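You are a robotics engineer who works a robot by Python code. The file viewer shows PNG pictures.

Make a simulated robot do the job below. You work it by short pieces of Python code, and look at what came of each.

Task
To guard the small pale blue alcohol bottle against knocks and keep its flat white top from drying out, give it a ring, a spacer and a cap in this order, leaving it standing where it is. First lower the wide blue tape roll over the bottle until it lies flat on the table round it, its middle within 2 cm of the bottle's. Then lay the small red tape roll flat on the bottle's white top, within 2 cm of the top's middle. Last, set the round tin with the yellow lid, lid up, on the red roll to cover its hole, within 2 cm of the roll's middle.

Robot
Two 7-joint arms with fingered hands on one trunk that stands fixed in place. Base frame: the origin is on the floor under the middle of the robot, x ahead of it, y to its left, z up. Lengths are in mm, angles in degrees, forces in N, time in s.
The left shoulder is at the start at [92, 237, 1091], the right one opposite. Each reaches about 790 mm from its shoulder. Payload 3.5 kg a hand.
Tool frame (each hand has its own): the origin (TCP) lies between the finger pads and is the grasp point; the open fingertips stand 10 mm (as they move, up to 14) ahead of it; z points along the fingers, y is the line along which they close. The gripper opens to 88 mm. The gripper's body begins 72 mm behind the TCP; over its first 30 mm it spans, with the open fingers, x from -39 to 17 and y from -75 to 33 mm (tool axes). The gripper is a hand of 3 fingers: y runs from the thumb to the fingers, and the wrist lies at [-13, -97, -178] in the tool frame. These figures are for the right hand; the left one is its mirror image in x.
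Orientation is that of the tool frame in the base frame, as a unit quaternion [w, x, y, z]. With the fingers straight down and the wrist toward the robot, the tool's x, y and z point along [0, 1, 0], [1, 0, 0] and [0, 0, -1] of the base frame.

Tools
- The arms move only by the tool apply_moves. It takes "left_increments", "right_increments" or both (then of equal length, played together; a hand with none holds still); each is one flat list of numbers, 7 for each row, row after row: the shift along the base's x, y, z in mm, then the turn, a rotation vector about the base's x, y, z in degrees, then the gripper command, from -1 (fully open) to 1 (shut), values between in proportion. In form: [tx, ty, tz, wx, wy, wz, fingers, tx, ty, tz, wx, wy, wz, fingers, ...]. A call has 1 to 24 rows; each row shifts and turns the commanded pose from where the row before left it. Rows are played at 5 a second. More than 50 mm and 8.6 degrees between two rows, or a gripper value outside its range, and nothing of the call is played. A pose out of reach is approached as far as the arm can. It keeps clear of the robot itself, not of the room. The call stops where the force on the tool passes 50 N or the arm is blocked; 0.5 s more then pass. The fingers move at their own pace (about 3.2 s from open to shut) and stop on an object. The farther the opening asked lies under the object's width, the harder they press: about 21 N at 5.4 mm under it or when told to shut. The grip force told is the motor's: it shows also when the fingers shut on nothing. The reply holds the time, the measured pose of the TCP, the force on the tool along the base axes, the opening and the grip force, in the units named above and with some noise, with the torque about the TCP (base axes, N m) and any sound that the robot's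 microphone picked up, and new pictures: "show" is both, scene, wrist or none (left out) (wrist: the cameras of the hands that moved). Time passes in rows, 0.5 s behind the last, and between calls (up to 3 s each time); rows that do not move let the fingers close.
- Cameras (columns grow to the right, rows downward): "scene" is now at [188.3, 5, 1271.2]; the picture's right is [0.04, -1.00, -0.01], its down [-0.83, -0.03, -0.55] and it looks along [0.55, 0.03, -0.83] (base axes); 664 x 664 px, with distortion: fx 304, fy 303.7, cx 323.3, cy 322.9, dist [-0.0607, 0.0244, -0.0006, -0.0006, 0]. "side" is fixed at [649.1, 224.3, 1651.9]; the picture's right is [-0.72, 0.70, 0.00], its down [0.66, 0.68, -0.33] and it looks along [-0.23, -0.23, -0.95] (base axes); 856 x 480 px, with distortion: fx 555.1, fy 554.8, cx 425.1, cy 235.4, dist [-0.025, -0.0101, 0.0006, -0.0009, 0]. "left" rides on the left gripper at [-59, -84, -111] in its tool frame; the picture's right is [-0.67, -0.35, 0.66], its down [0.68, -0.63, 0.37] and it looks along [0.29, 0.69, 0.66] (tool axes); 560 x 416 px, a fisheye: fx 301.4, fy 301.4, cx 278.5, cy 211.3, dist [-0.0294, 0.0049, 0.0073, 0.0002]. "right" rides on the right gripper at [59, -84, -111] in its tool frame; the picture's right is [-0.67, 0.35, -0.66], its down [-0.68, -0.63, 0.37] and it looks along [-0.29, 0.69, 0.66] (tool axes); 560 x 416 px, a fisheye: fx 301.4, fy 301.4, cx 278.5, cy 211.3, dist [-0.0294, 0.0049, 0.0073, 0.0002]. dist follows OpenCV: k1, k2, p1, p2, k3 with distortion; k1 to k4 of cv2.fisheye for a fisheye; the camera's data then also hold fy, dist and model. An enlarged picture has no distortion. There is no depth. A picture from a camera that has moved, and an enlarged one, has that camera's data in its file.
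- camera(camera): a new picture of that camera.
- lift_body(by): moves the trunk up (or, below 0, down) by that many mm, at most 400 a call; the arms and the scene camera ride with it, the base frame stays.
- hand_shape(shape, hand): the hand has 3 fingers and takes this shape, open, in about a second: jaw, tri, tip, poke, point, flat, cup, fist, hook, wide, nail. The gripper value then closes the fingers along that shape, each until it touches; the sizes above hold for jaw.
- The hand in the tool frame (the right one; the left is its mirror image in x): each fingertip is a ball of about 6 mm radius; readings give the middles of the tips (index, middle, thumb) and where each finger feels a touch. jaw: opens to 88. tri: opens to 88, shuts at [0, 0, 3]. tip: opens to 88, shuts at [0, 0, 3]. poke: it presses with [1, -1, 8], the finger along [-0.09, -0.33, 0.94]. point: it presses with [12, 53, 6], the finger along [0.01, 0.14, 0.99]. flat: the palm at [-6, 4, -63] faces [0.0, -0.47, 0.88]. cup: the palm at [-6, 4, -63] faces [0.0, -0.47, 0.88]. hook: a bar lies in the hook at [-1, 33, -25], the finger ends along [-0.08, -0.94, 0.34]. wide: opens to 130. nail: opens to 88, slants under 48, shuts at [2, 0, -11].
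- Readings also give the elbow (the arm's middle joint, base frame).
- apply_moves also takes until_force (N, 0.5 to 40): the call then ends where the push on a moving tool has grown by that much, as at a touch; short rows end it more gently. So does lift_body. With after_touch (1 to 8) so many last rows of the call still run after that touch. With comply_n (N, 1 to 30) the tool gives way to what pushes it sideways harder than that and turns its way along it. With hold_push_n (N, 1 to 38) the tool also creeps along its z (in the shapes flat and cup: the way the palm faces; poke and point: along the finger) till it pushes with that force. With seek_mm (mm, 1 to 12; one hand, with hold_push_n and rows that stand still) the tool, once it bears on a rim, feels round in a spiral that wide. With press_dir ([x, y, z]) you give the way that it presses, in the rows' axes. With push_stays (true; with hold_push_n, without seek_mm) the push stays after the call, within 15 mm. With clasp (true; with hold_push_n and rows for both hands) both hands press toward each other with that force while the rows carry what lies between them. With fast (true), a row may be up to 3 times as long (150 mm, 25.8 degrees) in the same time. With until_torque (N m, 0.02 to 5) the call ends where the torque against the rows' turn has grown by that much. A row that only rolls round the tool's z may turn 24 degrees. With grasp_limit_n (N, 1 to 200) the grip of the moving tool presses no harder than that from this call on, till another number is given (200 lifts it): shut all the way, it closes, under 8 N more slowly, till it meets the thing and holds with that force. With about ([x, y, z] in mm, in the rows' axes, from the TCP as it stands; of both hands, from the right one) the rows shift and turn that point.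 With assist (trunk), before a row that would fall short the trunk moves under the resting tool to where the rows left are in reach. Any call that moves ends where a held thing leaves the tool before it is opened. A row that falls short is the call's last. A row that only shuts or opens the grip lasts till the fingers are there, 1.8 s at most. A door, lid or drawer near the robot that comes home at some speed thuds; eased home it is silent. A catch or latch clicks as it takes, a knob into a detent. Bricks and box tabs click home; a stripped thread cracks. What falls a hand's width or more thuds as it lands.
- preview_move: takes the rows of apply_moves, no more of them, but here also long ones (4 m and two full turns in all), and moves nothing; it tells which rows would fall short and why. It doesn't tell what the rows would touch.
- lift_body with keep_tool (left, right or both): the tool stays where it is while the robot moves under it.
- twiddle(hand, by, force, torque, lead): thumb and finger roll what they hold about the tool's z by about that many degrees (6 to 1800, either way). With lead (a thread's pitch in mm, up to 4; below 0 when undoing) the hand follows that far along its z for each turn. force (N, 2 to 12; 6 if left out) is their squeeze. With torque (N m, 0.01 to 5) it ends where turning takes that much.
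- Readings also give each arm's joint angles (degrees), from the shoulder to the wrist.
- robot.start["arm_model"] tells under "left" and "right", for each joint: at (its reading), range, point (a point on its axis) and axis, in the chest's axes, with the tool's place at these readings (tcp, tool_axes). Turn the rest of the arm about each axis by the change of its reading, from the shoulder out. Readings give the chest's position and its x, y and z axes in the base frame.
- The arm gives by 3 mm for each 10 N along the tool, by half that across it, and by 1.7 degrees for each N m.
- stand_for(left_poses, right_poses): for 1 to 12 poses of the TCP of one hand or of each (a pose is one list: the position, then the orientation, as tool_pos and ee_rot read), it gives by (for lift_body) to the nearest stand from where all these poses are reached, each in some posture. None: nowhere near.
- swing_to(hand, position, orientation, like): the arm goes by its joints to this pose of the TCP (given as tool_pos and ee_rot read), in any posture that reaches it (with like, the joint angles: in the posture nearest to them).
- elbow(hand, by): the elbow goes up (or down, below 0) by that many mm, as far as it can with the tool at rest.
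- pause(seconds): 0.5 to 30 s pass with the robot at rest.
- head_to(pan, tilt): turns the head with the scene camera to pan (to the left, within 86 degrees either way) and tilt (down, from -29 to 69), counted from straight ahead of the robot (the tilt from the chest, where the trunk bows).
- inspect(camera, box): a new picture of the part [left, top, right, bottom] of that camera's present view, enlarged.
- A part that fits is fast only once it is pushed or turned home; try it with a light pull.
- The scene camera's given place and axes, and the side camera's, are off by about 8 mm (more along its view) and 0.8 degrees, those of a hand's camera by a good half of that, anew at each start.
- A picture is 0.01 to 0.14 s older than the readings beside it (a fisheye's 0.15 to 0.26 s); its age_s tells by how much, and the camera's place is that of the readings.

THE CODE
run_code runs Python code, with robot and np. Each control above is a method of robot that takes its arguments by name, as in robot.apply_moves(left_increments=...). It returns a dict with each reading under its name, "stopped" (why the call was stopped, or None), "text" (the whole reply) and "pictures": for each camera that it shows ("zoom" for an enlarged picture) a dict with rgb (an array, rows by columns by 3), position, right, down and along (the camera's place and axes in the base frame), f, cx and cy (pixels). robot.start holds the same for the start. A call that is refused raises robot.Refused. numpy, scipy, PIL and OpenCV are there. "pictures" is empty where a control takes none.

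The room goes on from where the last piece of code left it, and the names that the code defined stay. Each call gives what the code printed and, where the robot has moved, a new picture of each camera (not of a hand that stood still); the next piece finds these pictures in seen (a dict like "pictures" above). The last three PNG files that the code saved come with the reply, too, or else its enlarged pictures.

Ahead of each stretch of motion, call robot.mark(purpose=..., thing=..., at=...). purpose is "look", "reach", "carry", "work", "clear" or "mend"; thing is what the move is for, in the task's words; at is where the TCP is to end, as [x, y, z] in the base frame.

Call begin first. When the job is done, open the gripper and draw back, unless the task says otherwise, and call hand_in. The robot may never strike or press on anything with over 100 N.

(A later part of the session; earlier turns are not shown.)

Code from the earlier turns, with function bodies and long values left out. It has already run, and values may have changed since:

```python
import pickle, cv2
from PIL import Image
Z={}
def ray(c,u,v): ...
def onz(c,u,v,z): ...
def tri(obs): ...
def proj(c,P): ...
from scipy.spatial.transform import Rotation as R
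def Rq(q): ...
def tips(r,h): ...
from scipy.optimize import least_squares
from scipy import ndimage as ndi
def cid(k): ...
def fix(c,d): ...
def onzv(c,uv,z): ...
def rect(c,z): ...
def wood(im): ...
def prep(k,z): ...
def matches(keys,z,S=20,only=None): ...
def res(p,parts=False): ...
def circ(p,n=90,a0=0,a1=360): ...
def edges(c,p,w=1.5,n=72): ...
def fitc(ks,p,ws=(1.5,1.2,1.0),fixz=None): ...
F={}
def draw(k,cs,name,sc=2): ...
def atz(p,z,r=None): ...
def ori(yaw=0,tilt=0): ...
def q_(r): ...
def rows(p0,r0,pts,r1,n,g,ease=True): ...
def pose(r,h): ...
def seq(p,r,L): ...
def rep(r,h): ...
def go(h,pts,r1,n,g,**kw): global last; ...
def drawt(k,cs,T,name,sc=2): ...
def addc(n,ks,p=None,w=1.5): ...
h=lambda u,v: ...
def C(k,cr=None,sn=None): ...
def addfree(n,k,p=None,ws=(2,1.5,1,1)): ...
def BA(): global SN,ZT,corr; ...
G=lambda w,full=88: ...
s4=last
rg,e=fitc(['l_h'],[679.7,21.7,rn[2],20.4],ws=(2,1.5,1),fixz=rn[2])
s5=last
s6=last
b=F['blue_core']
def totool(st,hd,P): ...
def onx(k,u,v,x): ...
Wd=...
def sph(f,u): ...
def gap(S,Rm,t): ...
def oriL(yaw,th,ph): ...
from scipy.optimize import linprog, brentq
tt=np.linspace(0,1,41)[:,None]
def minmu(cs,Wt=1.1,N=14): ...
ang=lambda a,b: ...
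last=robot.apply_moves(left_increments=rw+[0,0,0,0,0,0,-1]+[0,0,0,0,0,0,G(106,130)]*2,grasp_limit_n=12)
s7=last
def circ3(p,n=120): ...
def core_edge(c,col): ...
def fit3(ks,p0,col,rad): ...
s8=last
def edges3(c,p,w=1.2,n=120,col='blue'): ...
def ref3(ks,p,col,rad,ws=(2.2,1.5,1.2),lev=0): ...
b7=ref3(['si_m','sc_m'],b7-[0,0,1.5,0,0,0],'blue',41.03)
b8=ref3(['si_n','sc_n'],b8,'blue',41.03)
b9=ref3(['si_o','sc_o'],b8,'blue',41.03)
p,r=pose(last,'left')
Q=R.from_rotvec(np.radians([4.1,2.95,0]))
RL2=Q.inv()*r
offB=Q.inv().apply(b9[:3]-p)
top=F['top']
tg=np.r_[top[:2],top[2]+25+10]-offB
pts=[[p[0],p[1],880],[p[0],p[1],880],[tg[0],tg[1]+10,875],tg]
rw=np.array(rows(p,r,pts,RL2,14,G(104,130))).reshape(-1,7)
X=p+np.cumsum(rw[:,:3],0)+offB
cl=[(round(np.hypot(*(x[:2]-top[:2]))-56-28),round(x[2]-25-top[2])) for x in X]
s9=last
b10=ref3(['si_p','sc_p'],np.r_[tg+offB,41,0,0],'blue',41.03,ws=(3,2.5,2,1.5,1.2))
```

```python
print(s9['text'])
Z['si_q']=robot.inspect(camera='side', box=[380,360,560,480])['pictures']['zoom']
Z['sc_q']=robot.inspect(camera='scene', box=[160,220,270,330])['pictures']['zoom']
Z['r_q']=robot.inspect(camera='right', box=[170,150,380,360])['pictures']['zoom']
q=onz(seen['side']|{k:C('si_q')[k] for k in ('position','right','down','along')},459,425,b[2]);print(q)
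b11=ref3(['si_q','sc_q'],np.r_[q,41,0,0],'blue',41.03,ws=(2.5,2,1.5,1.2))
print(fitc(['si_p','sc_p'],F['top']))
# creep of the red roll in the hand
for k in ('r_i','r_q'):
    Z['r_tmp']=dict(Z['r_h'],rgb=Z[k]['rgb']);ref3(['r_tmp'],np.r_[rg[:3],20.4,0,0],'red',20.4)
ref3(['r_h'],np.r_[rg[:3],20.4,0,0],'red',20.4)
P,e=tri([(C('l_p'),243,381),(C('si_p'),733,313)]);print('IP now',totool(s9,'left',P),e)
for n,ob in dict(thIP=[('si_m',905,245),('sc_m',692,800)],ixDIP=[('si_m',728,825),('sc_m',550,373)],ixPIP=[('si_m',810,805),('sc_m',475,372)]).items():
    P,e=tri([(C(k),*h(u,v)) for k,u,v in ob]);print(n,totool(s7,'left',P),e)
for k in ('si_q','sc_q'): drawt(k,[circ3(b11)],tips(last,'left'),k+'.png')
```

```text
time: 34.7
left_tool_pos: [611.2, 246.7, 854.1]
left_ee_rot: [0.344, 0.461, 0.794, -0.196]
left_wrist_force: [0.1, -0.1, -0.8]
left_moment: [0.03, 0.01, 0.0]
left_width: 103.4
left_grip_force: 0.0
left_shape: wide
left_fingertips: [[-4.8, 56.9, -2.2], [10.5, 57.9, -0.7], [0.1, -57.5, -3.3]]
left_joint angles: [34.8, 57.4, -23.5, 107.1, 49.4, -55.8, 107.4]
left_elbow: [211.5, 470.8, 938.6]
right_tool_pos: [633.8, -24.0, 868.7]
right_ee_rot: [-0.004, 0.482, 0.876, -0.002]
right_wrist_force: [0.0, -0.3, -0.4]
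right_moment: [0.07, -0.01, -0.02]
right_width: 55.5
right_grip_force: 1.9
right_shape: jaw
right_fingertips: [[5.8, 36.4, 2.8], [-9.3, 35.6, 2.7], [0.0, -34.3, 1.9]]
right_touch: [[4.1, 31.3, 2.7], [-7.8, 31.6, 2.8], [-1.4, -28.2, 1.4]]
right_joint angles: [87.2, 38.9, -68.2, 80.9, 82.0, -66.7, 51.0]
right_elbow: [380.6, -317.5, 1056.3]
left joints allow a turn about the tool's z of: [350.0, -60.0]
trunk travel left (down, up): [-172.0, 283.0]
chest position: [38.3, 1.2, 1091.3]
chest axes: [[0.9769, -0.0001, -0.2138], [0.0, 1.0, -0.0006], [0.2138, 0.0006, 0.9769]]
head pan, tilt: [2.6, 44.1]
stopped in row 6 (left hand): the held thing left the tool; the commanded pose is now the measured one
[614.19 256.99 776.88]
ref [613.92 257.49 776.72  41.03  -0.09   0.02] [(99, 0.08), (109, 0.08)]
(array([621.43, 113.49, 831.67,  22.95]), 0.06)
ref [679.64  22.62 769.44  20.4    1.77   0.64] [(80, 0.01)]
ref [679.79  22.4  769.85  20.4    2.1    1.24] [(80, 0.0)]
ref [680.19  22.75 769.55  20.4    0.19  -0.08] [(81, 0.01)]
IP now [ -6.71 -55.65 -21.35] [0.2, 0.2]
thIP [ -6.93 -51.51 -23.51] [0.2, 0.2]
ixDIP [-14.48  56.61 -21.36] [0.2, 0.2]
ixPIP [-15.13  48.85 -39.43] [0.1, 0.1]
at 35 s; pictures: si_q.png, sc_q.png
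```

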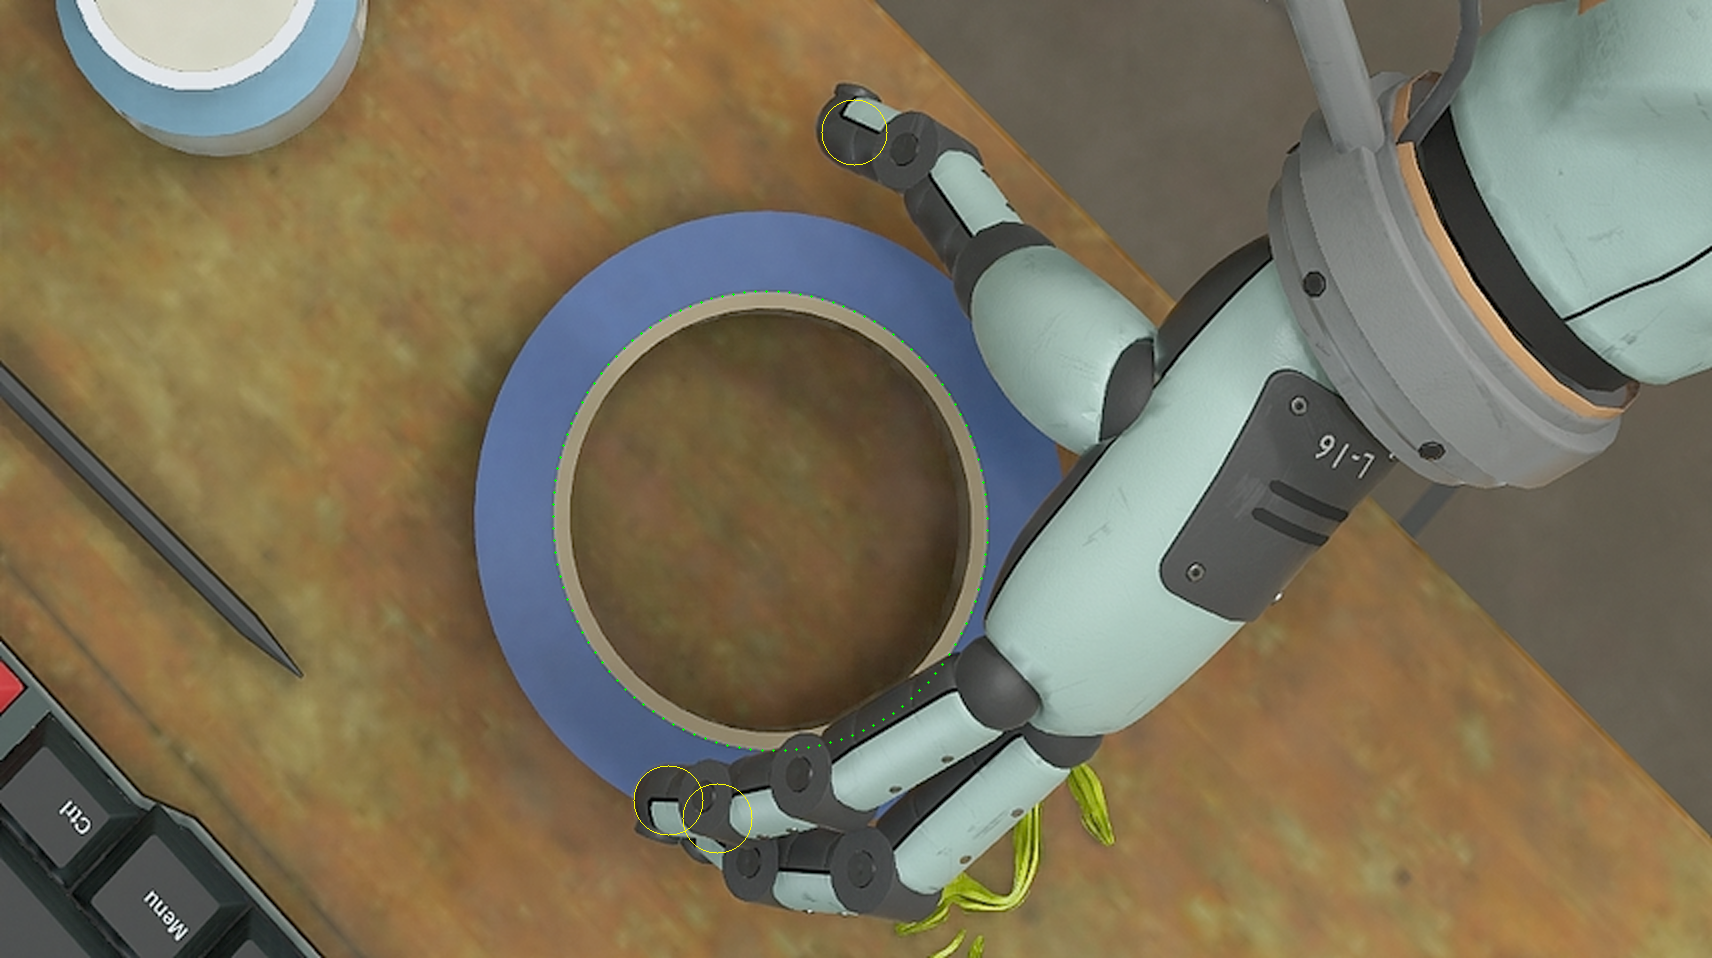

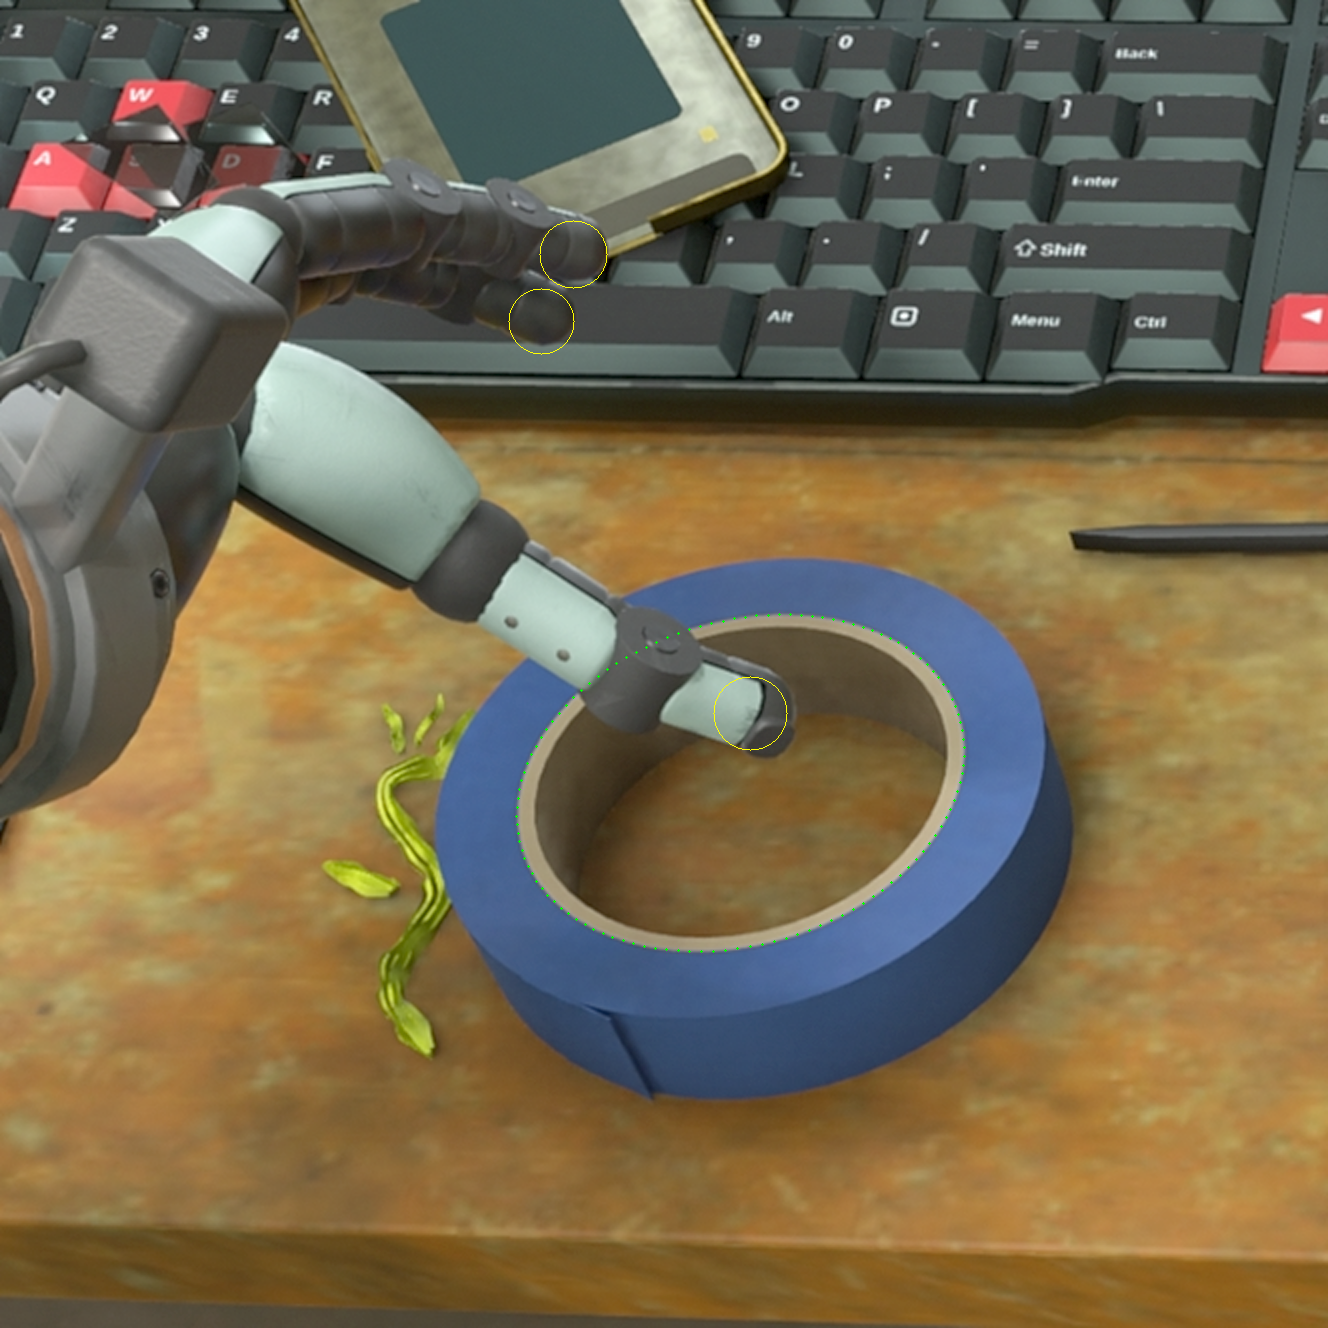

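```python
for st in (s4,s5,s6,s7,s8,s9):
    print(st['time'],st['right_width'],st['right_grip_force'],[t[1] for t in st['right_fingertips']],'|',st['left_width'],st['left_grip_force'],[t[1] for t in st['left_fingertips']])
P,e=tri([(C('si_n'),455,108),(C('sc_n'),337,375),(C('l_n'),240,378)]);print('IP s8',totool(s8,'left',P),e)
for n,ob in dict(thIP=[('si_q',904,149),('sc_q',662,637)],ixDIP=[('si_q',706,794),('sc_q',521,201)],ixPIP=[('si_q',800,774),('sc_q',424,184)]).items():
    P,e=tri([(C(k),*h(u,v)) for k,u,v in ob]);print(n,totool(s9,'left',P),e)
```

```text
22.1 56.4 5.6 [35.3, 35.3, -33.0] | 87.5 0.0 [48.8, 50.4, -50.5]
24.2 56.7 6.2 [35.3, 34.7, -32.3] | 87.5 0.0 [48.8, 50.4, -50.5]
29.1 55.7 2.7 [34.9, 35.7, -34.1] | 128.8 0.1 [70.6, 71.1, -70.9]
31.9 55.5 2.0 [36.4, 35.6, -34.3] | 113.8 11.7 [60.0, 62.0, -58.3]
33.2 55.5 2.2 [36.4, 35.6, -34.3] | 105.6 8.7 [56.5, 56.4, -57.2]
34.7 55.5 1.9 [36.4, 35.6, -34.3] | 103.4 0.0 [56.9, 57.9, -57.5]
IP s8 [ -8.55 -55.87 -22.63] [0.1, 0.0, 0.1]
thIP [ -8.6  -55.15 -22.11] [0.2, 0.2]
ixDIP [-13.24  53.65 -16.69] [0.2, 0.2]
ixPIP [-14.78  46.08 -36.25] [0.2, 0.2]
at 35 s; pictures: none, as the robot has not moved
```

```python
p9,r9=pose(s9,'left')
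def onx9(k,u,v,x):
    o,d=ray(C(k),*h(u,v));o=r9.inv().apply(o-p9-[0,0,1.3]);d=r9.inv().apply(d);return o+d*(x-o[0])/d[0]
mD2=onx9('si_q',747,859,3);mP2=onx9('si_q',861,868,3.5)
W104=np.array([[[0,-57.6,-2.6,6.3],[.3,-55.3,-21.2,7.2],[1,-38.3,-46,8.5]],[[-5,57.3,-2.4,5.7],[-6,53.7,-16,6.2],[-6.5,46.1,-35.3,7]],[[9.7,57.7,-1,5.8],[10.5,mD2[1],mD2[2],6.3],[12,mP2[1],mP2[2],7.2]]])
def sph(f,u):
    K=Wd[f]*(1-u)+W104[f]*u;K[0,2]+=(6 if f==0 else 3)*u*(1-u)
    return np.vstack([K[0]*(1-tt)+K[1]*tt,K[1]*(1-tt)+K[2]*tt])
cs8=[(np.array(v),-np.array([v[0],v[1],0])/np.hypot(*v[:2])) for v in R.from_euler('z',-30,degrees=True).apply([[-52.15,-13.87,17],[40.34,35.82,21.3],[34.67,40.82,9.5]])]
print('resting grip needed mu',minmu(cs8,.8,8.7),'at 14 N',minmu(cs8,.8,14),'at 2 N',minmu(cs8,.8,2))
out=[]
for th in (42,46,50,55):
  for ph in (-2,0):
    Rm=oriL(0,th,ph).as_matrix()
    for d in (3,6,9,12):
      for z in (14.5,16.5,18.5):
        def f(x):
            u,c=x;t=np.array([c,d,z]);g=[gap(sph(i,u),Rm,t) for i in range(3)]
            return [g[0][0]+1,min(g[1][0],g[2][0])+1]
        o=least_squares(f,[.7,0]);u,c=o.x;t=np.array([c,d,z]);g0=[gap(sph(i,0),Rm,t)[0] for i in range(3)]
        try:
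            us=[u]+[brentq(lambda v:gap(sph(i,v),Rm,t)[0]+1,0,u+.6) for i in (1,2)]
            g=[gap(sph(i,us[i]),Rm,t) for i in range(3)];mu=minmu([(a[1],a[2]) for a in g],.8)
        except ValueError: continue
        cf=(g[1][1]+g[2][1])/2;L=cf-g[0][1];off=abs(L[0]*cf[1]-L[1]*cf[0])/np.hypot(*L[:2])
        out.append([100*mu,th,ph,d,min(a[4] for a in g),*(100*np.array(us)),c,z,ang(g[0][2],L),ang(g[1][2],-L),ang(g[2][2],-L),g[0][3],g[1][3],g[2][3],*[a[1][2] for a in g],*[100*a[2][2] for a in g],g0[0],min(g0[1:]),off])
out=np.array(out);out=out[out[:,0].argsort()]
print('   mu   th   ph    d   cl   uT   uI   uM    c    z   aT   aI   aM   iT   iI   iM   hT   hI   hM  nzT  nzI  nzM  g0T  g0F  off')
for row in out[:40]: print(''.join('%5.0f'%v for v in row))
```

```text
resting grip needed mu 0.3296875 at 14 N 0.2859375 at 2 N 0.8765624999999999
   mu   th   ph    d   cl   uT   uI   uM    c    z   aT   aI   aM   iT   iI   iM   hT   hI   hM  nzT  nzI  nzM  g0T  g0F  off
   37   50   -2    6    4   72   72   87   -0   18   19   23   14   13   13    0   25   25   10  -32  -29    0    4   10   12
   38   42   -2    6    5   72   72   89   -0   18   19   23   14   10   12    0   25   25   11  -33  -31    0    6   10   10
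   38   46   -2    9    5   77   77   95   -0   18   18   20   17   11   12    0   25   25   10  -27  -22    0    5   10   13
   38   55   -2    6    4   72   72   85   -0   18   20   23   15   16   14    0   25   25   10  -33  -27    0    3    9   12
   40   50   -2    9    4   77   77   93   -0   18   17   21   17   12   13    0   25   25   10  -24  -23    0    5   10   14
   40   50   -2    6    3   66   66   85   -1   16   20   25   15   20   20    0   25   25    8  -33  -29    0    2    9   13
   40   42   -2    9    5   76   76   96   -0   18   19   21   17   10   12    0   25   25   11  -30  -26    0    6   11   13
   40   42   -2    6    4   67   67   88   -0   16   20   24   15   16   18    0   25   25    9  -35  -31    0    4    9   12
   40   55   -2    9    4   77   77   92   -0   18   17   21   17   14   14    0   25   25    9  -21  -21    0    3   10   15
   40   46   -2    6    3   67   67   86   -0   16   21   22   15   18   18    0   25   25    9  -35  -26    0    3    9   12
   41   46   -2    9    3   72   72   94   -0   16   19   23   18   17   19    0   25   25    8  -26  -24    0    4   10   15
   41   42   -2   12    5   82   82  104    0   18   18   20   20    9   12    0   25   25   11  -20  -19    0    7   11   15
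   41   42   -2   12    3   79   79  104    0   16   18   20   20   14   18    0   25   25    9  -15  -16    0    5   11   16
   41   42   -2    9    3   72   72   95   -0   16   20   22   18   16   18    0   25   25    9  -31  -24    0    4   10   14
   41   46   -2    6    5   72   72   88   -0   18   21   22   15   12   12    0   25   25   11  -36  -28    0    5   10   11
   41   50   -2   12    4   83   83  101    0   18   17   20   19   10   13    0   25   25   10  -10  -17    0    5   11   16
   41   55   -2    6    2   66   66   83   -1   16   21   23   16   24   21    0   25   25    8  -33  -23    0    1    8   14
   42   46    0    3    6   61   61   77   -1   16   21   28   14   25   11    0   25   25   11  -37  -39    0    2    8   11
   42   46   -2   12    2   80   80  103    0   16   18   21   20   16   19    0   25   25    8  -16  -15    0    4   11   17
   42   42   -2    3    6   69   69   83   -0   18   22   24   12   11   12    0   25   25   12  -41  -35    0    5    9    8
   42   50   -2    9    2   73   73   93   -0   16   19   23   18   19   20    0   25   25    8  -25  -22    0    3   10   16
   42   46   -2   12    4   82   82  103    0   18   17   21   19    9   13    0   25   25   10  -13  -21    0    6   11   16
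   42   42    0    6    4   60   60   84   -1   14   20   25   17   28   16    0   25   25   10  -33  -31    0    1    8   14
   42   46   -2    9    1   68   68   93   -0   14   19   23   18   23   25    0   25   25    7  -24  -21    0    2    9   16
   42   55   -2   12    3   84   84  100    0   18   17   20   19   11   14    0   25   25    9   -4  -15    0    4   11   16
   42   46    0    6    5   66   66   85   -1   16   19   25   17   24   11    0   25   25   11  -30  -32    0    2    9   13
   43   46    0    6    3   60   60   83   -1   14   21   26   17   31   17    0   25   25    9  -33  -31    0    1    8   14
   43   50   -2    6    1   60   60   83   -1   14   23   25   17   28   26    0   25   25    6  -37  -25    0    1    7   15
   43   46   -2    6    1   60   60   84   -1   14   23   23   16   25   24    0   25   25    7  -38  -25    0    2    8   14
   43   46    0    6    7   72   72   87   -1   18   16   24   16   17    5    0   25   25   13  -26  -34    0    4   10   11
   43   50    0    3    5   60   60   76   -1   16   22   29   14   28   12    0   25   25   11  -37  -40    0    1    8   12
   43   50   -2   12    2   81   81  101    0   16   18   21   20   17   20    0   25   25    8  -11  -13    0    4   11   18
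   43   50    0    3    7   68   68   78   -1   18   21   29   14   21    6    0   25   25   13  -36  -42    0    2    9   10
   43   46    0    3    8   68   68   79   -1   18   21   27   13   19    5    0   25   25   13  -38  -39    0    3    9    9
   43   55    0    3    6   67   67   77   -1   18   21   31   14   25    7    0   25   25   12  -37  -44    0    1    9   11
   43   55   -2    9    2   74   74   91   -0   16   18   23   18   21   22    0   25   25    7  -17  -20    0    2    9   16
   43   42    0    3    8   69   69   81   -1   18   21   26   13   17    5    0   25   25   14  -38  -39    0    4   10    9
   43   55    0   12    3   84   84  103    0   16   18   20   19   15   14    0   22   25    9    0  -16    0    2   11   17
   43   55    0   12    1   82   82  104    0   14   19   21   19   17   22    0   21   25    7    0  -12    0    1   11   18
   43   55    0    3    5   59   59   74   -2   16   22   29   15   33   13    0   25   25   10  -37  -38    0    0    7   13
at 35 s; pictures: none, as the robot has not moved
```

```python
RL3=oriL(30,48,-1)
tg=np.r_[b11[:2],750.5]+R.from_euler('z',30,degrees=True).apply([-1.2,9,16.3]);print(tg)
robot.mark(purpose='mend',thing='wide blue tape roll',at=tg.round(1).tolist())
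p,r=pose(last,'left')
rw=rows(p,r,[[tg[0],tg[1],815],tg],RL3,9,-1)
last=robot.apply_moves(left_increments=rw,right_increments=[0,0,0,0,0,0,G(44)]*9);rep(last,'left');rep(last,'right')
assert last['stopped'] is None and np.linalg.norm(np.array(last['left_tool_pos'])-tg)<3
GB=G(88,130)
last=robot.apply_moves(left_increments=[0,0,0,0,0,0,GB],grasp_limit_n=14);rep(last,'left');s10=last
Z['l_r']=robot.inspect(camera='left', box=[180,110,460,410])['pictures']['zoom']
Z['si_r']=robot.inspect(camera='side', box=[380,360,560,480])['pictures']['zoom']
Z['sc_r']=robot.inspect(camera='scene', box=[160,235,270,345])['pictures']['zoom']
b12=ref3(['si_r','sc_r'],b11,'blue',41.03,ws=(2.5,2,1.5,1.2))
def cont(hd,bb):
    p,r=pose(last,hd);Q=R.from_rotvec(np.radians([bb[4],bb[5],0]))
    for t in last.get(hd+'_touch',[]):
        if t is None: print(None);continue
        v=Q.inv().apply(p+r.apply(t)-bb[:3]);print(v,round(np.hypot(*v[:2]),1),round(np.degrees(np.arctan2(v[1],v[0])),1))
cont('left',b12);print(last['right_width'],last['right_grip_force'])
```

```text
[608.39 264.68 766.8 ]
t 36.9 stopped None
  tool_pos [609.6, 263.8, 766.7]
  ee_rot [0.348, 0.454, 0.793, -0.209]
  wrist_force [-0.1, -1.1, -0.3]
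  moment [0.05, 0.02, -0.02]
  width 129.1
  grip_force 0.0
  fingertips [[-6.5, 69.5, -12.1], [10.4, 71.6, -10.5], [-0.4, -71.0, -13.2]]
  joint angles [28.8, 52.0, -25.5, 96.5, 42.4, -40.0, 98.2]
  elbow [191.3, 457.6, 904.7]
  {'right_touch': [[5.2, 30.8, 4.1], [-8.6, 30.8, 2.9], [-0.1, -28.3, 2.1]], "left joints allow a turn about the tool's z of": [120.0, -80.0], "right joints allow a turn about the tool's z of": [110.0, -70.0], 'chest position': [38.3, 1.5, 1091.3]}
t 36.9 stopped None
  tool_pos [633.7, -23.8, 868.8]
  ee_rot [-0.004, 0.482, 0.876, -0.002]
  wrist_force [0.2, -0.2, -0.7]
  moment [-0.02, -0.01, 0.0]
  width 55.9
  grip_force 7.0
  fingertips [[5.4, 35.3, 3.8], [-8.8, 35.1, 3.4], [1.0, -33.5, 2.4]]
  joint angles [87.2, 38.9, -68.2, 80.9, 82.0, -66.8, 51.0]
  elbow [380.6, -317.5, 1056.3]
  {'right_touch': [[5.2, 30.8, 4.1], [-8.6, 30.8, 2.9], [-0.1, -28.3, 2.1]], "left joints allow a turn about the tool's z of": [120.0, -80.0], "right joints allow a turn about the tool's z of": [110.0, -70.0], 'chest position': [38.3, 1.5, 1091.3]}
t 38.0 stopped None
  tool_pos [608.5, 264.5, 767.3]
  ee_rot [0.347, 0.454, 0.794, -0.208]
  wrist_force [-0.8, 0.3, 1.9]
  moment [0.08, -0.08, 0.02]
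  width 104.7
  grip_force 9.1
  fingertips [[-6.1, 56.1, -0.8], [9.7, 56.3, 0.1], [-0.3, -59.6, -5.3]]
  joint angles [28.8, 52.0, -25.4, 96.7, 42.2, -40.1, 98.3]
  elbow [191.3, 457.6, 904.7]
  {'left_mean force': [0.26, -0.03, 1.22], 'left_touch': [[-4.2, 51.2, -7.1], [9.7, 50.3, 1.2], [-2.7, -55.8, -3.2]], 'right_mean force': [-0.02, 0.06, -0.67], 'right_touch': [[4.4, 30.9, 4.4], [-8.7, 30.6, 2.5], [0.5, -29.1, 1.9]], "left joints allow a turn about the tool's z of": [120.0, -80.0], 'chest position': [38.0, 1.3, 1091.3]}
ref [612.91 253.54 776.73  41.03  -0.16  -0.1 ] [(120, 0.08), (109, 0.07)]
[38.76 38.8  -2.28] 54.8 45.0
[ 36.14  41.05 -18.13] 54.7 48.6
[-52.92 -16.49  -4.38] 55.4 -162.7
55.8 6.8
at 38 s; pictures: scene, left, side, 086_zoom.png, 087_zoom.png, 088_zoom.png
```

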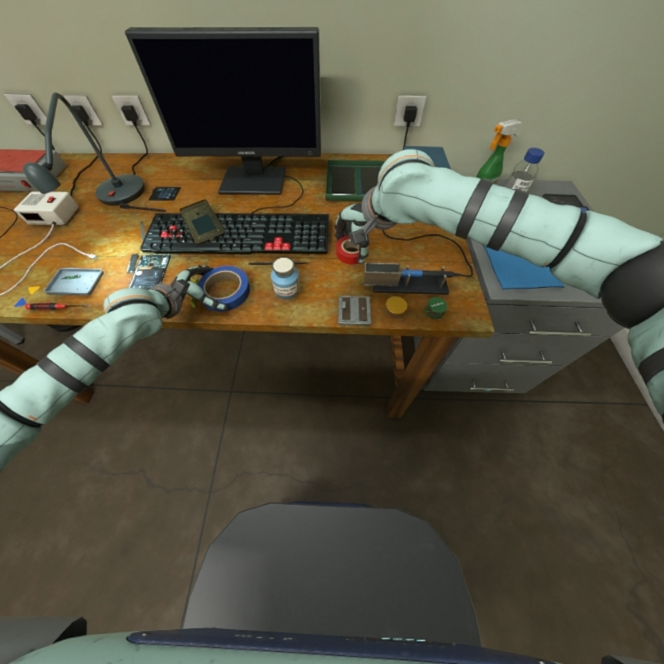

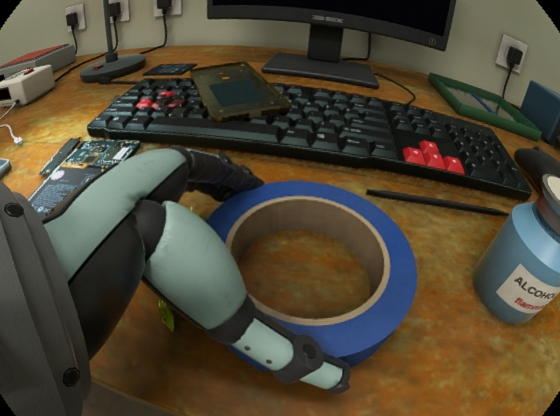

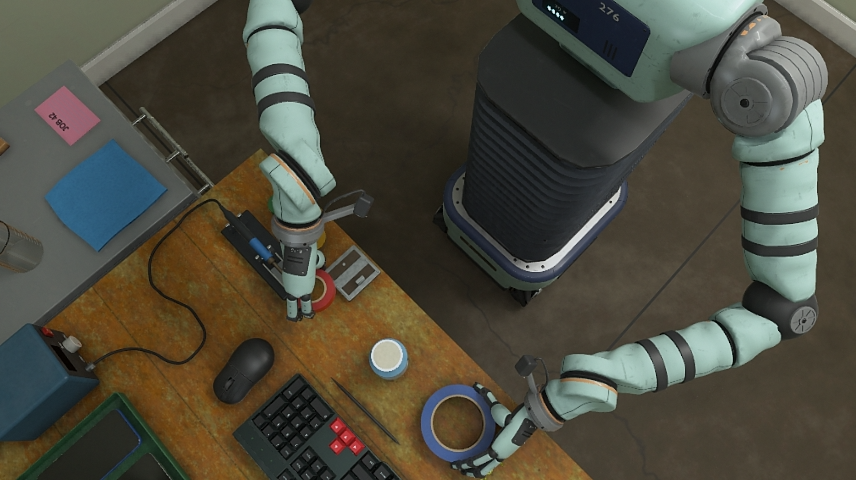

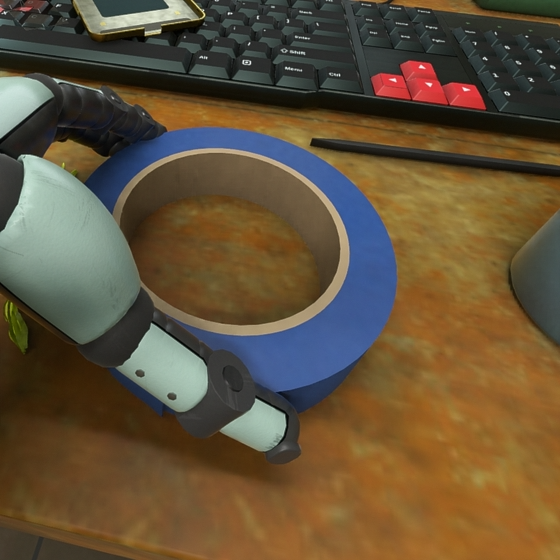

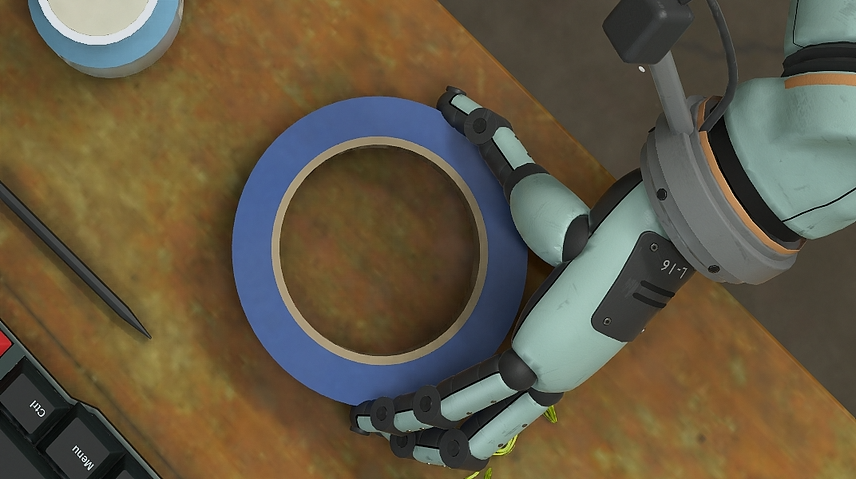

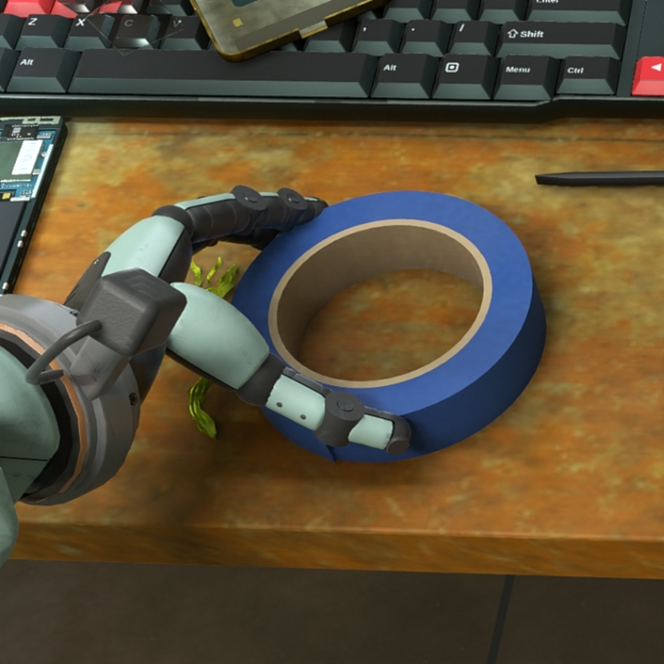

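```python
robot.mark(purpose='carry',thing='wide blue tape roll',at=[617,124.5,767])
p,r=pose(last,'left')
go('left',[p+[0,0,22]],r,6,GB);s11=last
Z['l_s']=robot.inspect(camera='left', box=[180,110,460,410])['pictures']['zoom']
Z['si_s']=robot.inspect(camera='side', box=[380,360,560,480])['pictures']['zoom']
Z['sc_s']=robot.inspect(camera='scene', box=[160,235,270,345])['pictures']['zoom']
b13=fit3(['si_s','sc_s'],b12[:3]+[0,0,20],'blue',41.2)
b13=ref3(['si_s','sc_s'],b13,'blue',41.03,ws=(2.5,2,1.5,1.2))
cont('left',b13);print(last['right_width'],last['right_grip_force'])
```

```text
t 39.5 stopped None
  tool_pos [607.6, 264.0, 787.9]
  ee_rot [0.347, 0.453, 0.794, -0.209]
  wrist_force [-0.3, -0.1, -1.0]
  moment [0.01, 0.0, 0.01]
  width 100.4
  grip_force 14.0
  fingertips [[-5.7, 54.9, -1.3], [9.3, 55.4, -0.1], [-0.5, -58.7, -2.8]]
  joint angles [29.4, 53.9, -24.4, 99.7, 44.6, -43.5, 100.0]
  elbow [193.1, 459.7, 910.2]
  {'left_touch': [[-5.4, 52.0, -5.1], [8.5, 51.3, 1.6], [-1.7, -56.2, -2.5]], 'right_touch': [[4.4, 31.4, 3.9], [-8.3, 31.2, 2.7], [-0.7, -28.8, 2.4]], "left joints allow a turn about the tool's z of": [140.0, -70.0], 'chest position': [38.4, 1.5, 1091.3]}
fit [613.22 251.58 796.35   1.18   0.86  41.41] [(889, 0.13), (742, 0.17)]
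ref [613.27 251.57 796.27  41.03   1.21   1.16] [(120, 0.08), (101, 0.08)]
[39.36 38.69 -1.88] 55.2 44.5
[ 36.63  41.68 -16.79] 55.5 48.7
[-54.48 -15.25  -5.23] 56.6 -164.4
56.7 7.0
at 40 s; pictures: scene, left, side, 091_zoom.png, 092_zoom.png, 093_zoom.png
```

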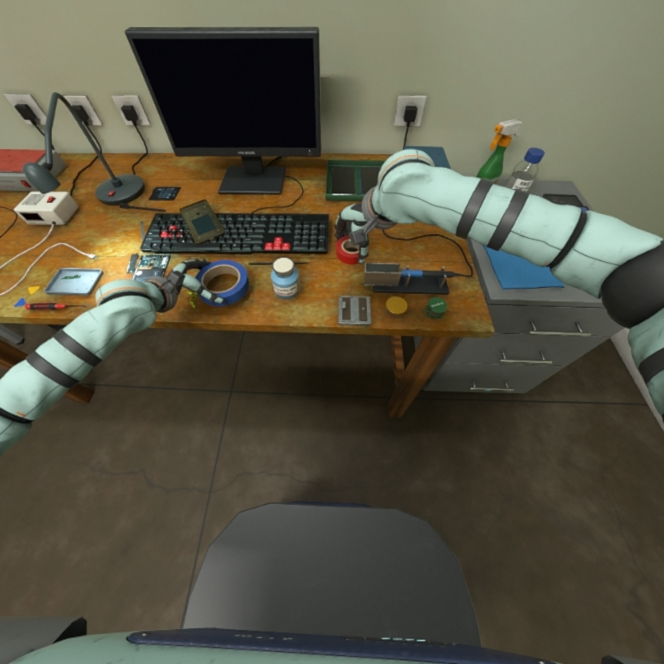

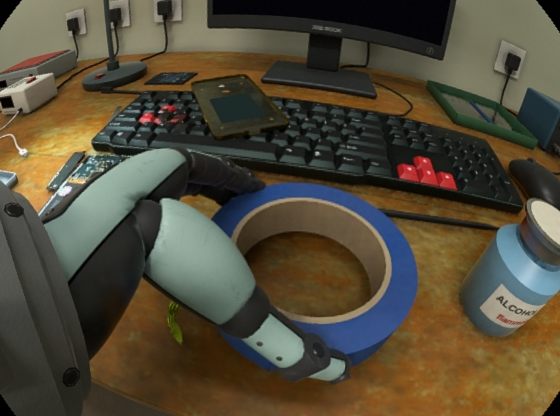

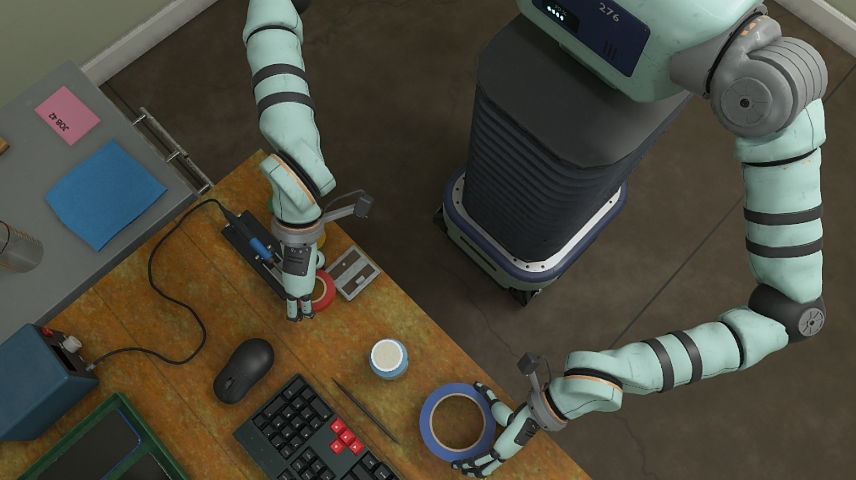

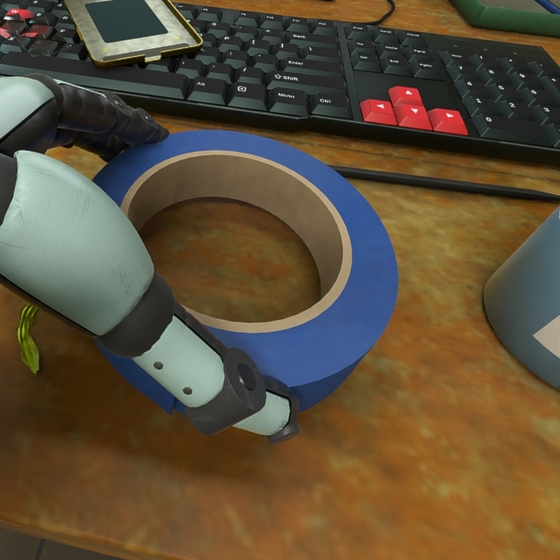

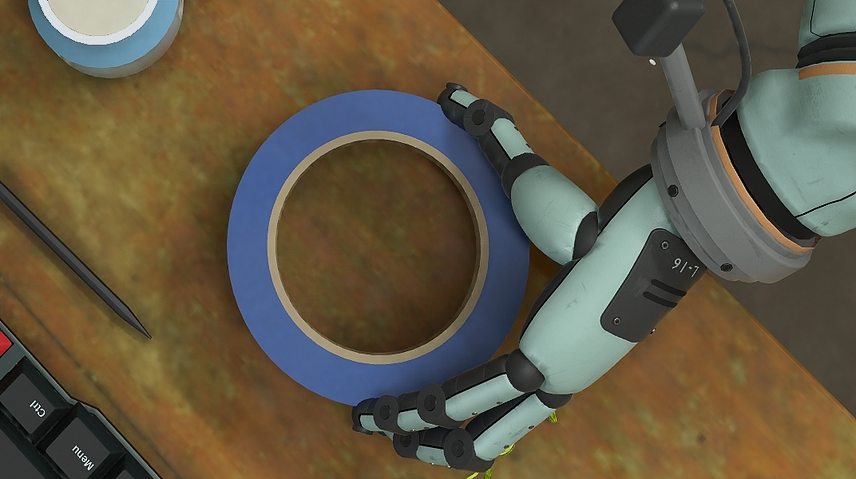

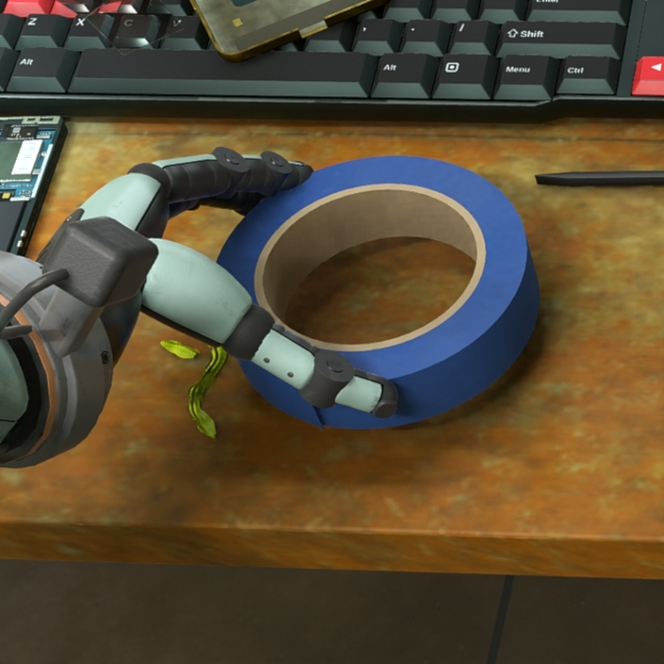

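```python
p,r=pose(last,'left')
Q=R.from_rotvec(np.radians([b13[4],b13[5],0]));RL4=Q.inv()*r
GB=G(80,130)
go('left',[[p[0],p[1],840],[p[0]+1,p[1]-22,862]],RL4,7,GB);s12=last
Z['l_t']=robot.inspect(camera='left', box=[180,110,460,410])['pictures']['zoom']
Z['si_t']=robot.inspect(camera='side', box=[360,345,560,480])['pictures']['zoom']
Z['sc_t']=robot.inspect(camera='scene', box=[160,205,270,315])['pictures']['zoom']
b14=fit3(['si_t','sc_t'],b13[:3]+pose(last,'left')[0]-p,'blue',41.2)
b14=ref3(['si_t','sc_t'],b14,'blue',41.03,ws=(2.5,2,1.5,1.2))
cont('left',b14);print(last['right_width'],last['right_grip_force'])
def inhand(ks):
    for k in ks:
        Z['l_tmp']=dict(Z['l_s'],rgb=Z[k]['rgb']);ref3(['l_tmp'],b13,'blue',41.03,ws=(3,2.5,2,1.5,1.2))
inhand(['l_r','l_s','l_t'])
```

```text
t 41.3 stopped None
  tool_pos [609.6, 242.1, 863.6]
  ee_rot [0.362, 0.45, 0.788, -0.212]
  wrist_force [-0.2, -1.0, -0.7]
  moment [0.02, 0.0, 0.02]
  width 99.2
  grip_force 14.0
  fingertips [[-6.4, 55.5, -0.5], [10.3, 54.5, 1.5], [-0.1, -58.3, -2.6]]
  joint angles [33.9, 57.4, -22.2, 108.1, 49.8, -54.3, 108.6]
  elbow [211.4, 471.5, 936.9]
  {'left_touch': [[-4.7, 51.0, -4.6], [8.3, 50.3, 1.9], [-2.5, -55.0, -2.0]], 'right_touch': [[4.3, 31.6, 4.1], [-7.6, 31.3, 2.1], [-1.1, -28.5, 3.5]], "left joints allow a turn about the tool's z of": [350.0, -60.0], 'chest position': [38.4, 1.4, 1091.5]}
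fit [612.4  232.27 852.76   6.41 -22.77  46.65] [(1120, 5.72), (890, 2.53)]
ref [611.58 233.01 852.53  41.03 -10.95 -10.7 ] [(60, 0.07), (2, 0.82)]
[44.93 32.11 15.54] 55.2 35.6
[39.96 37.27  2.87] 54.6 43.0
[-46.14 -22.06  19.78] 51.1 -154.4
57.6 7.6
ref [612.46 252.75 798.27  41.03   0.15  -0.02] [(97, 0.01)]
ref [614.05 250.98 796.77  41.03   1.46   1.18] [(93, 0.02)]
ref [614.48 250.87 796.6   41.03   0.82   0.86] [(93, 0.02)]
at 41 s; pictures: scene, left, side, 096_zoom.png, 097_zoom.png, 098_zoom.png
```

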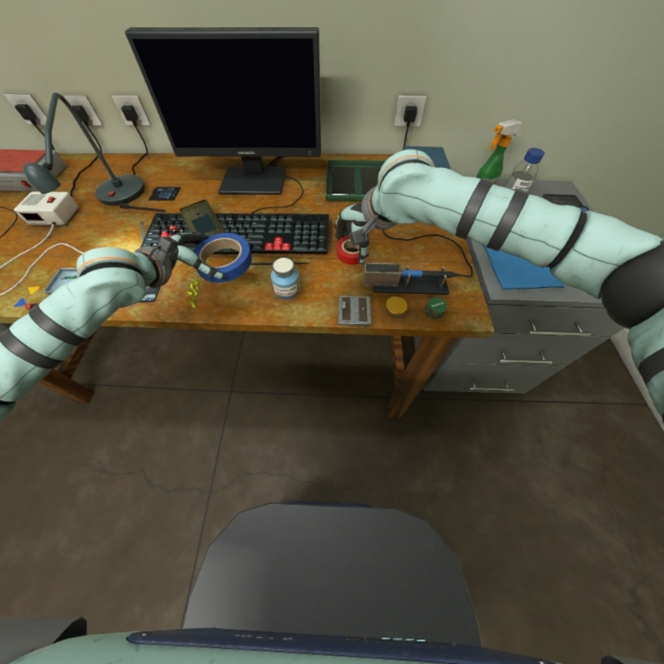

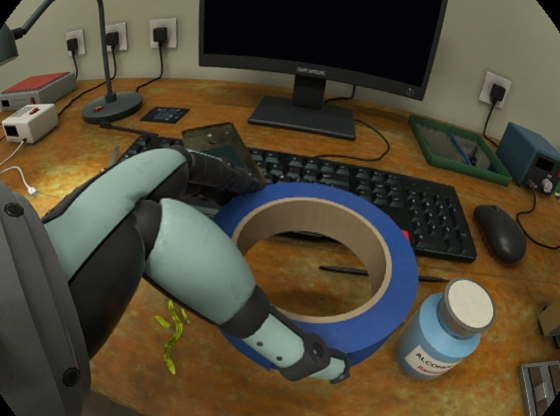

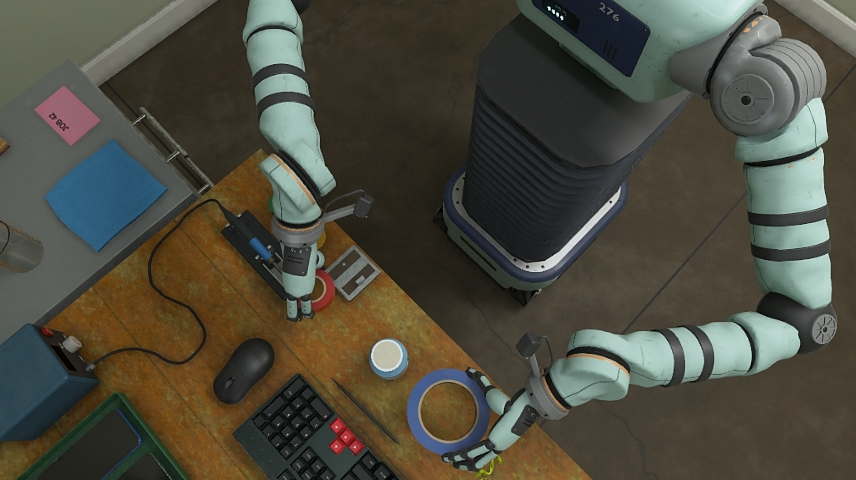

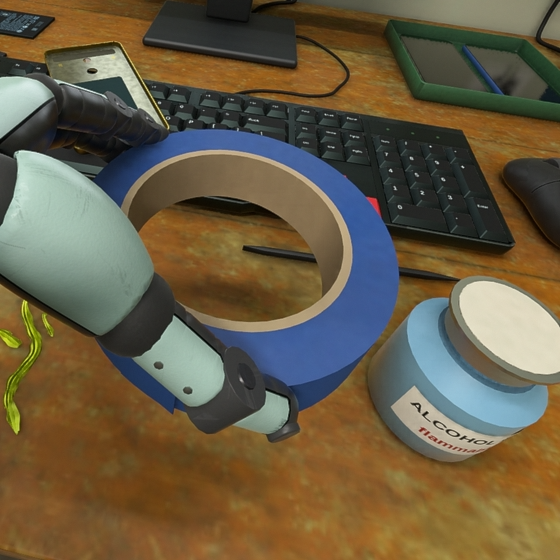

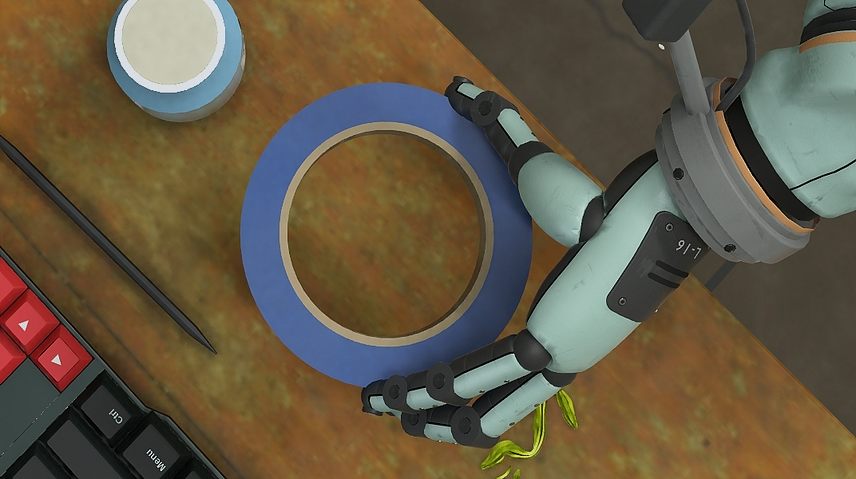

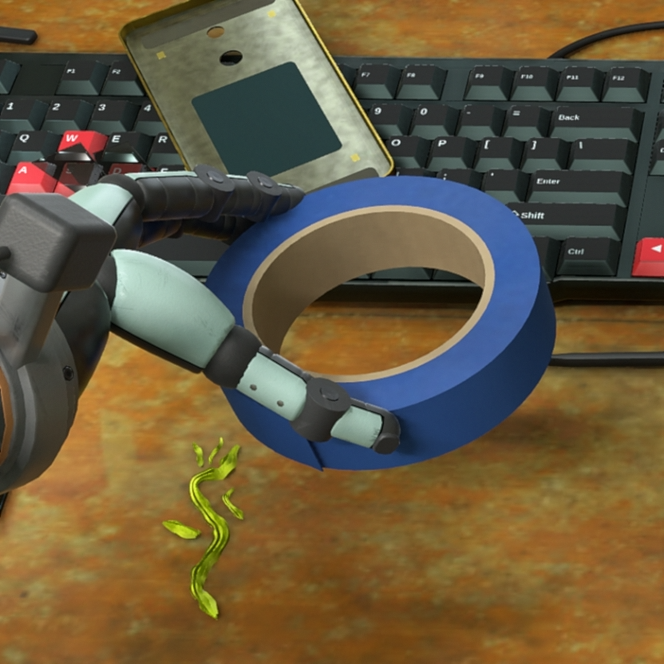

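```python
q,e=tri([(C('si_t'),386.5,234),(C('sc_t'),369,294)]);print(q,e)
b14=ref3(['si_t','sc_t'],np.r_[q,41,0,0],'blue',41.03,ws=(2.5,2,1.5,1.2));cont('left',b14)
p,r=pose(last,'left');offB=b14[:3]-p;print(offB)
assert np.linalg.norm(offB-[5.8,-12.3,8.5])<3 and np.hypot(*b14[4:])<2.5
tg=np.r_[top[:2],top[2]+25+5]-offB
go('left',[[tg[0],tg[1]+4,p[2]+6],[tg[0],tg[1],p[2]+2],tg],r,9,GB);s13=last
Z['l_u']=robot.inspect(camera='left', box=[180,110,460,410])['pictures']['zoom']
Z['si_u']=robot.inspect(camera='side', box=[310,295,490,415])['pictures']['zoom']
Z['sc_u']=robot.inspect(camera='scene', box=[225,205,335,315])['pictures']['zoom']
b15=ref3(['si_u','sc_u'],np.r_[pose(last,'left')[0]+offB,41,0,0],'blue',41.03,ws=(3,2.5,2,1.5,1.2));print(b15[:3]-top[:3]);cont('left',b15)
inhand(['l_u']);print(last['right_width'],last['right_grip_force'])
```

```text
[615.1 231.3 868.8] [0.1, 0.1]
ref [614.66 230.62 870.91  41.03  -0.76  -0.29] [(120, 0.08), (98, 0.05)]
[38.77 37.67 -0.87] 54.1 44.2
[ 36.24  40.44 -14.93] 54.3 48.1
[-52.48 -16.3   -3.61] 55.0 -162.7
[  5.06 -11.48   7.31]
t 43.5 stopped None
  tool_pos [616.2, 125.1, 853.2]
  ee_rot [0.362, 0.451, 0.788, -0.212]
  wrist_force [-0.6, 0.6, -0.7]
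  moment [0.0, 0.05, 0.03]
  width 99.1
  grip_force 13.5
  fingertips [[-4.9, 56.4, -0.7], [10.3, 54.5, 1.5], [-1.0, -58.6, -3.1]]
  joint angles [42.1, 39.9, -29.9, 107.9, 37.2, -69.4, 120.2]
  elbow [253.4, 394.4, 893.5]
  {'left_touch': [[-5.0, 51.2, -4.5], [9.0, 51.2, 1.9], [-1.7, -55.1, -2.8]], 'right_touch': [[3.1, 31.1, 3.5], [-7.9, 30.9, 3.1], [-1.1, -28.4, 1.7]], "left joints allow a turn about the tool's z of": [340.0, -80.0], 'chest position': [38.5, 1.1, 1091.6]}
ref [621.51 112.54 862.37  41.03  -1.88  -0.79] [(120, 0.08), (88, 0.02)]
[ 0.02 -0.96 30.55]
[38.84 38.6  -2.1 ] 54.8 44.8
[ 36.43  42.66 -16.76] 56.1 49.5
[-53.49 -14.1   -5.37] 55.3 -165.2
ref [614.81 250.65 796.18  41.03   1.48   1.39] [(94, 0.01)]
56.2 7.0
at 43 s; pictures: scene, left, side, 101_zoom.png, 102_zoom.png, 103_zoom.png
```

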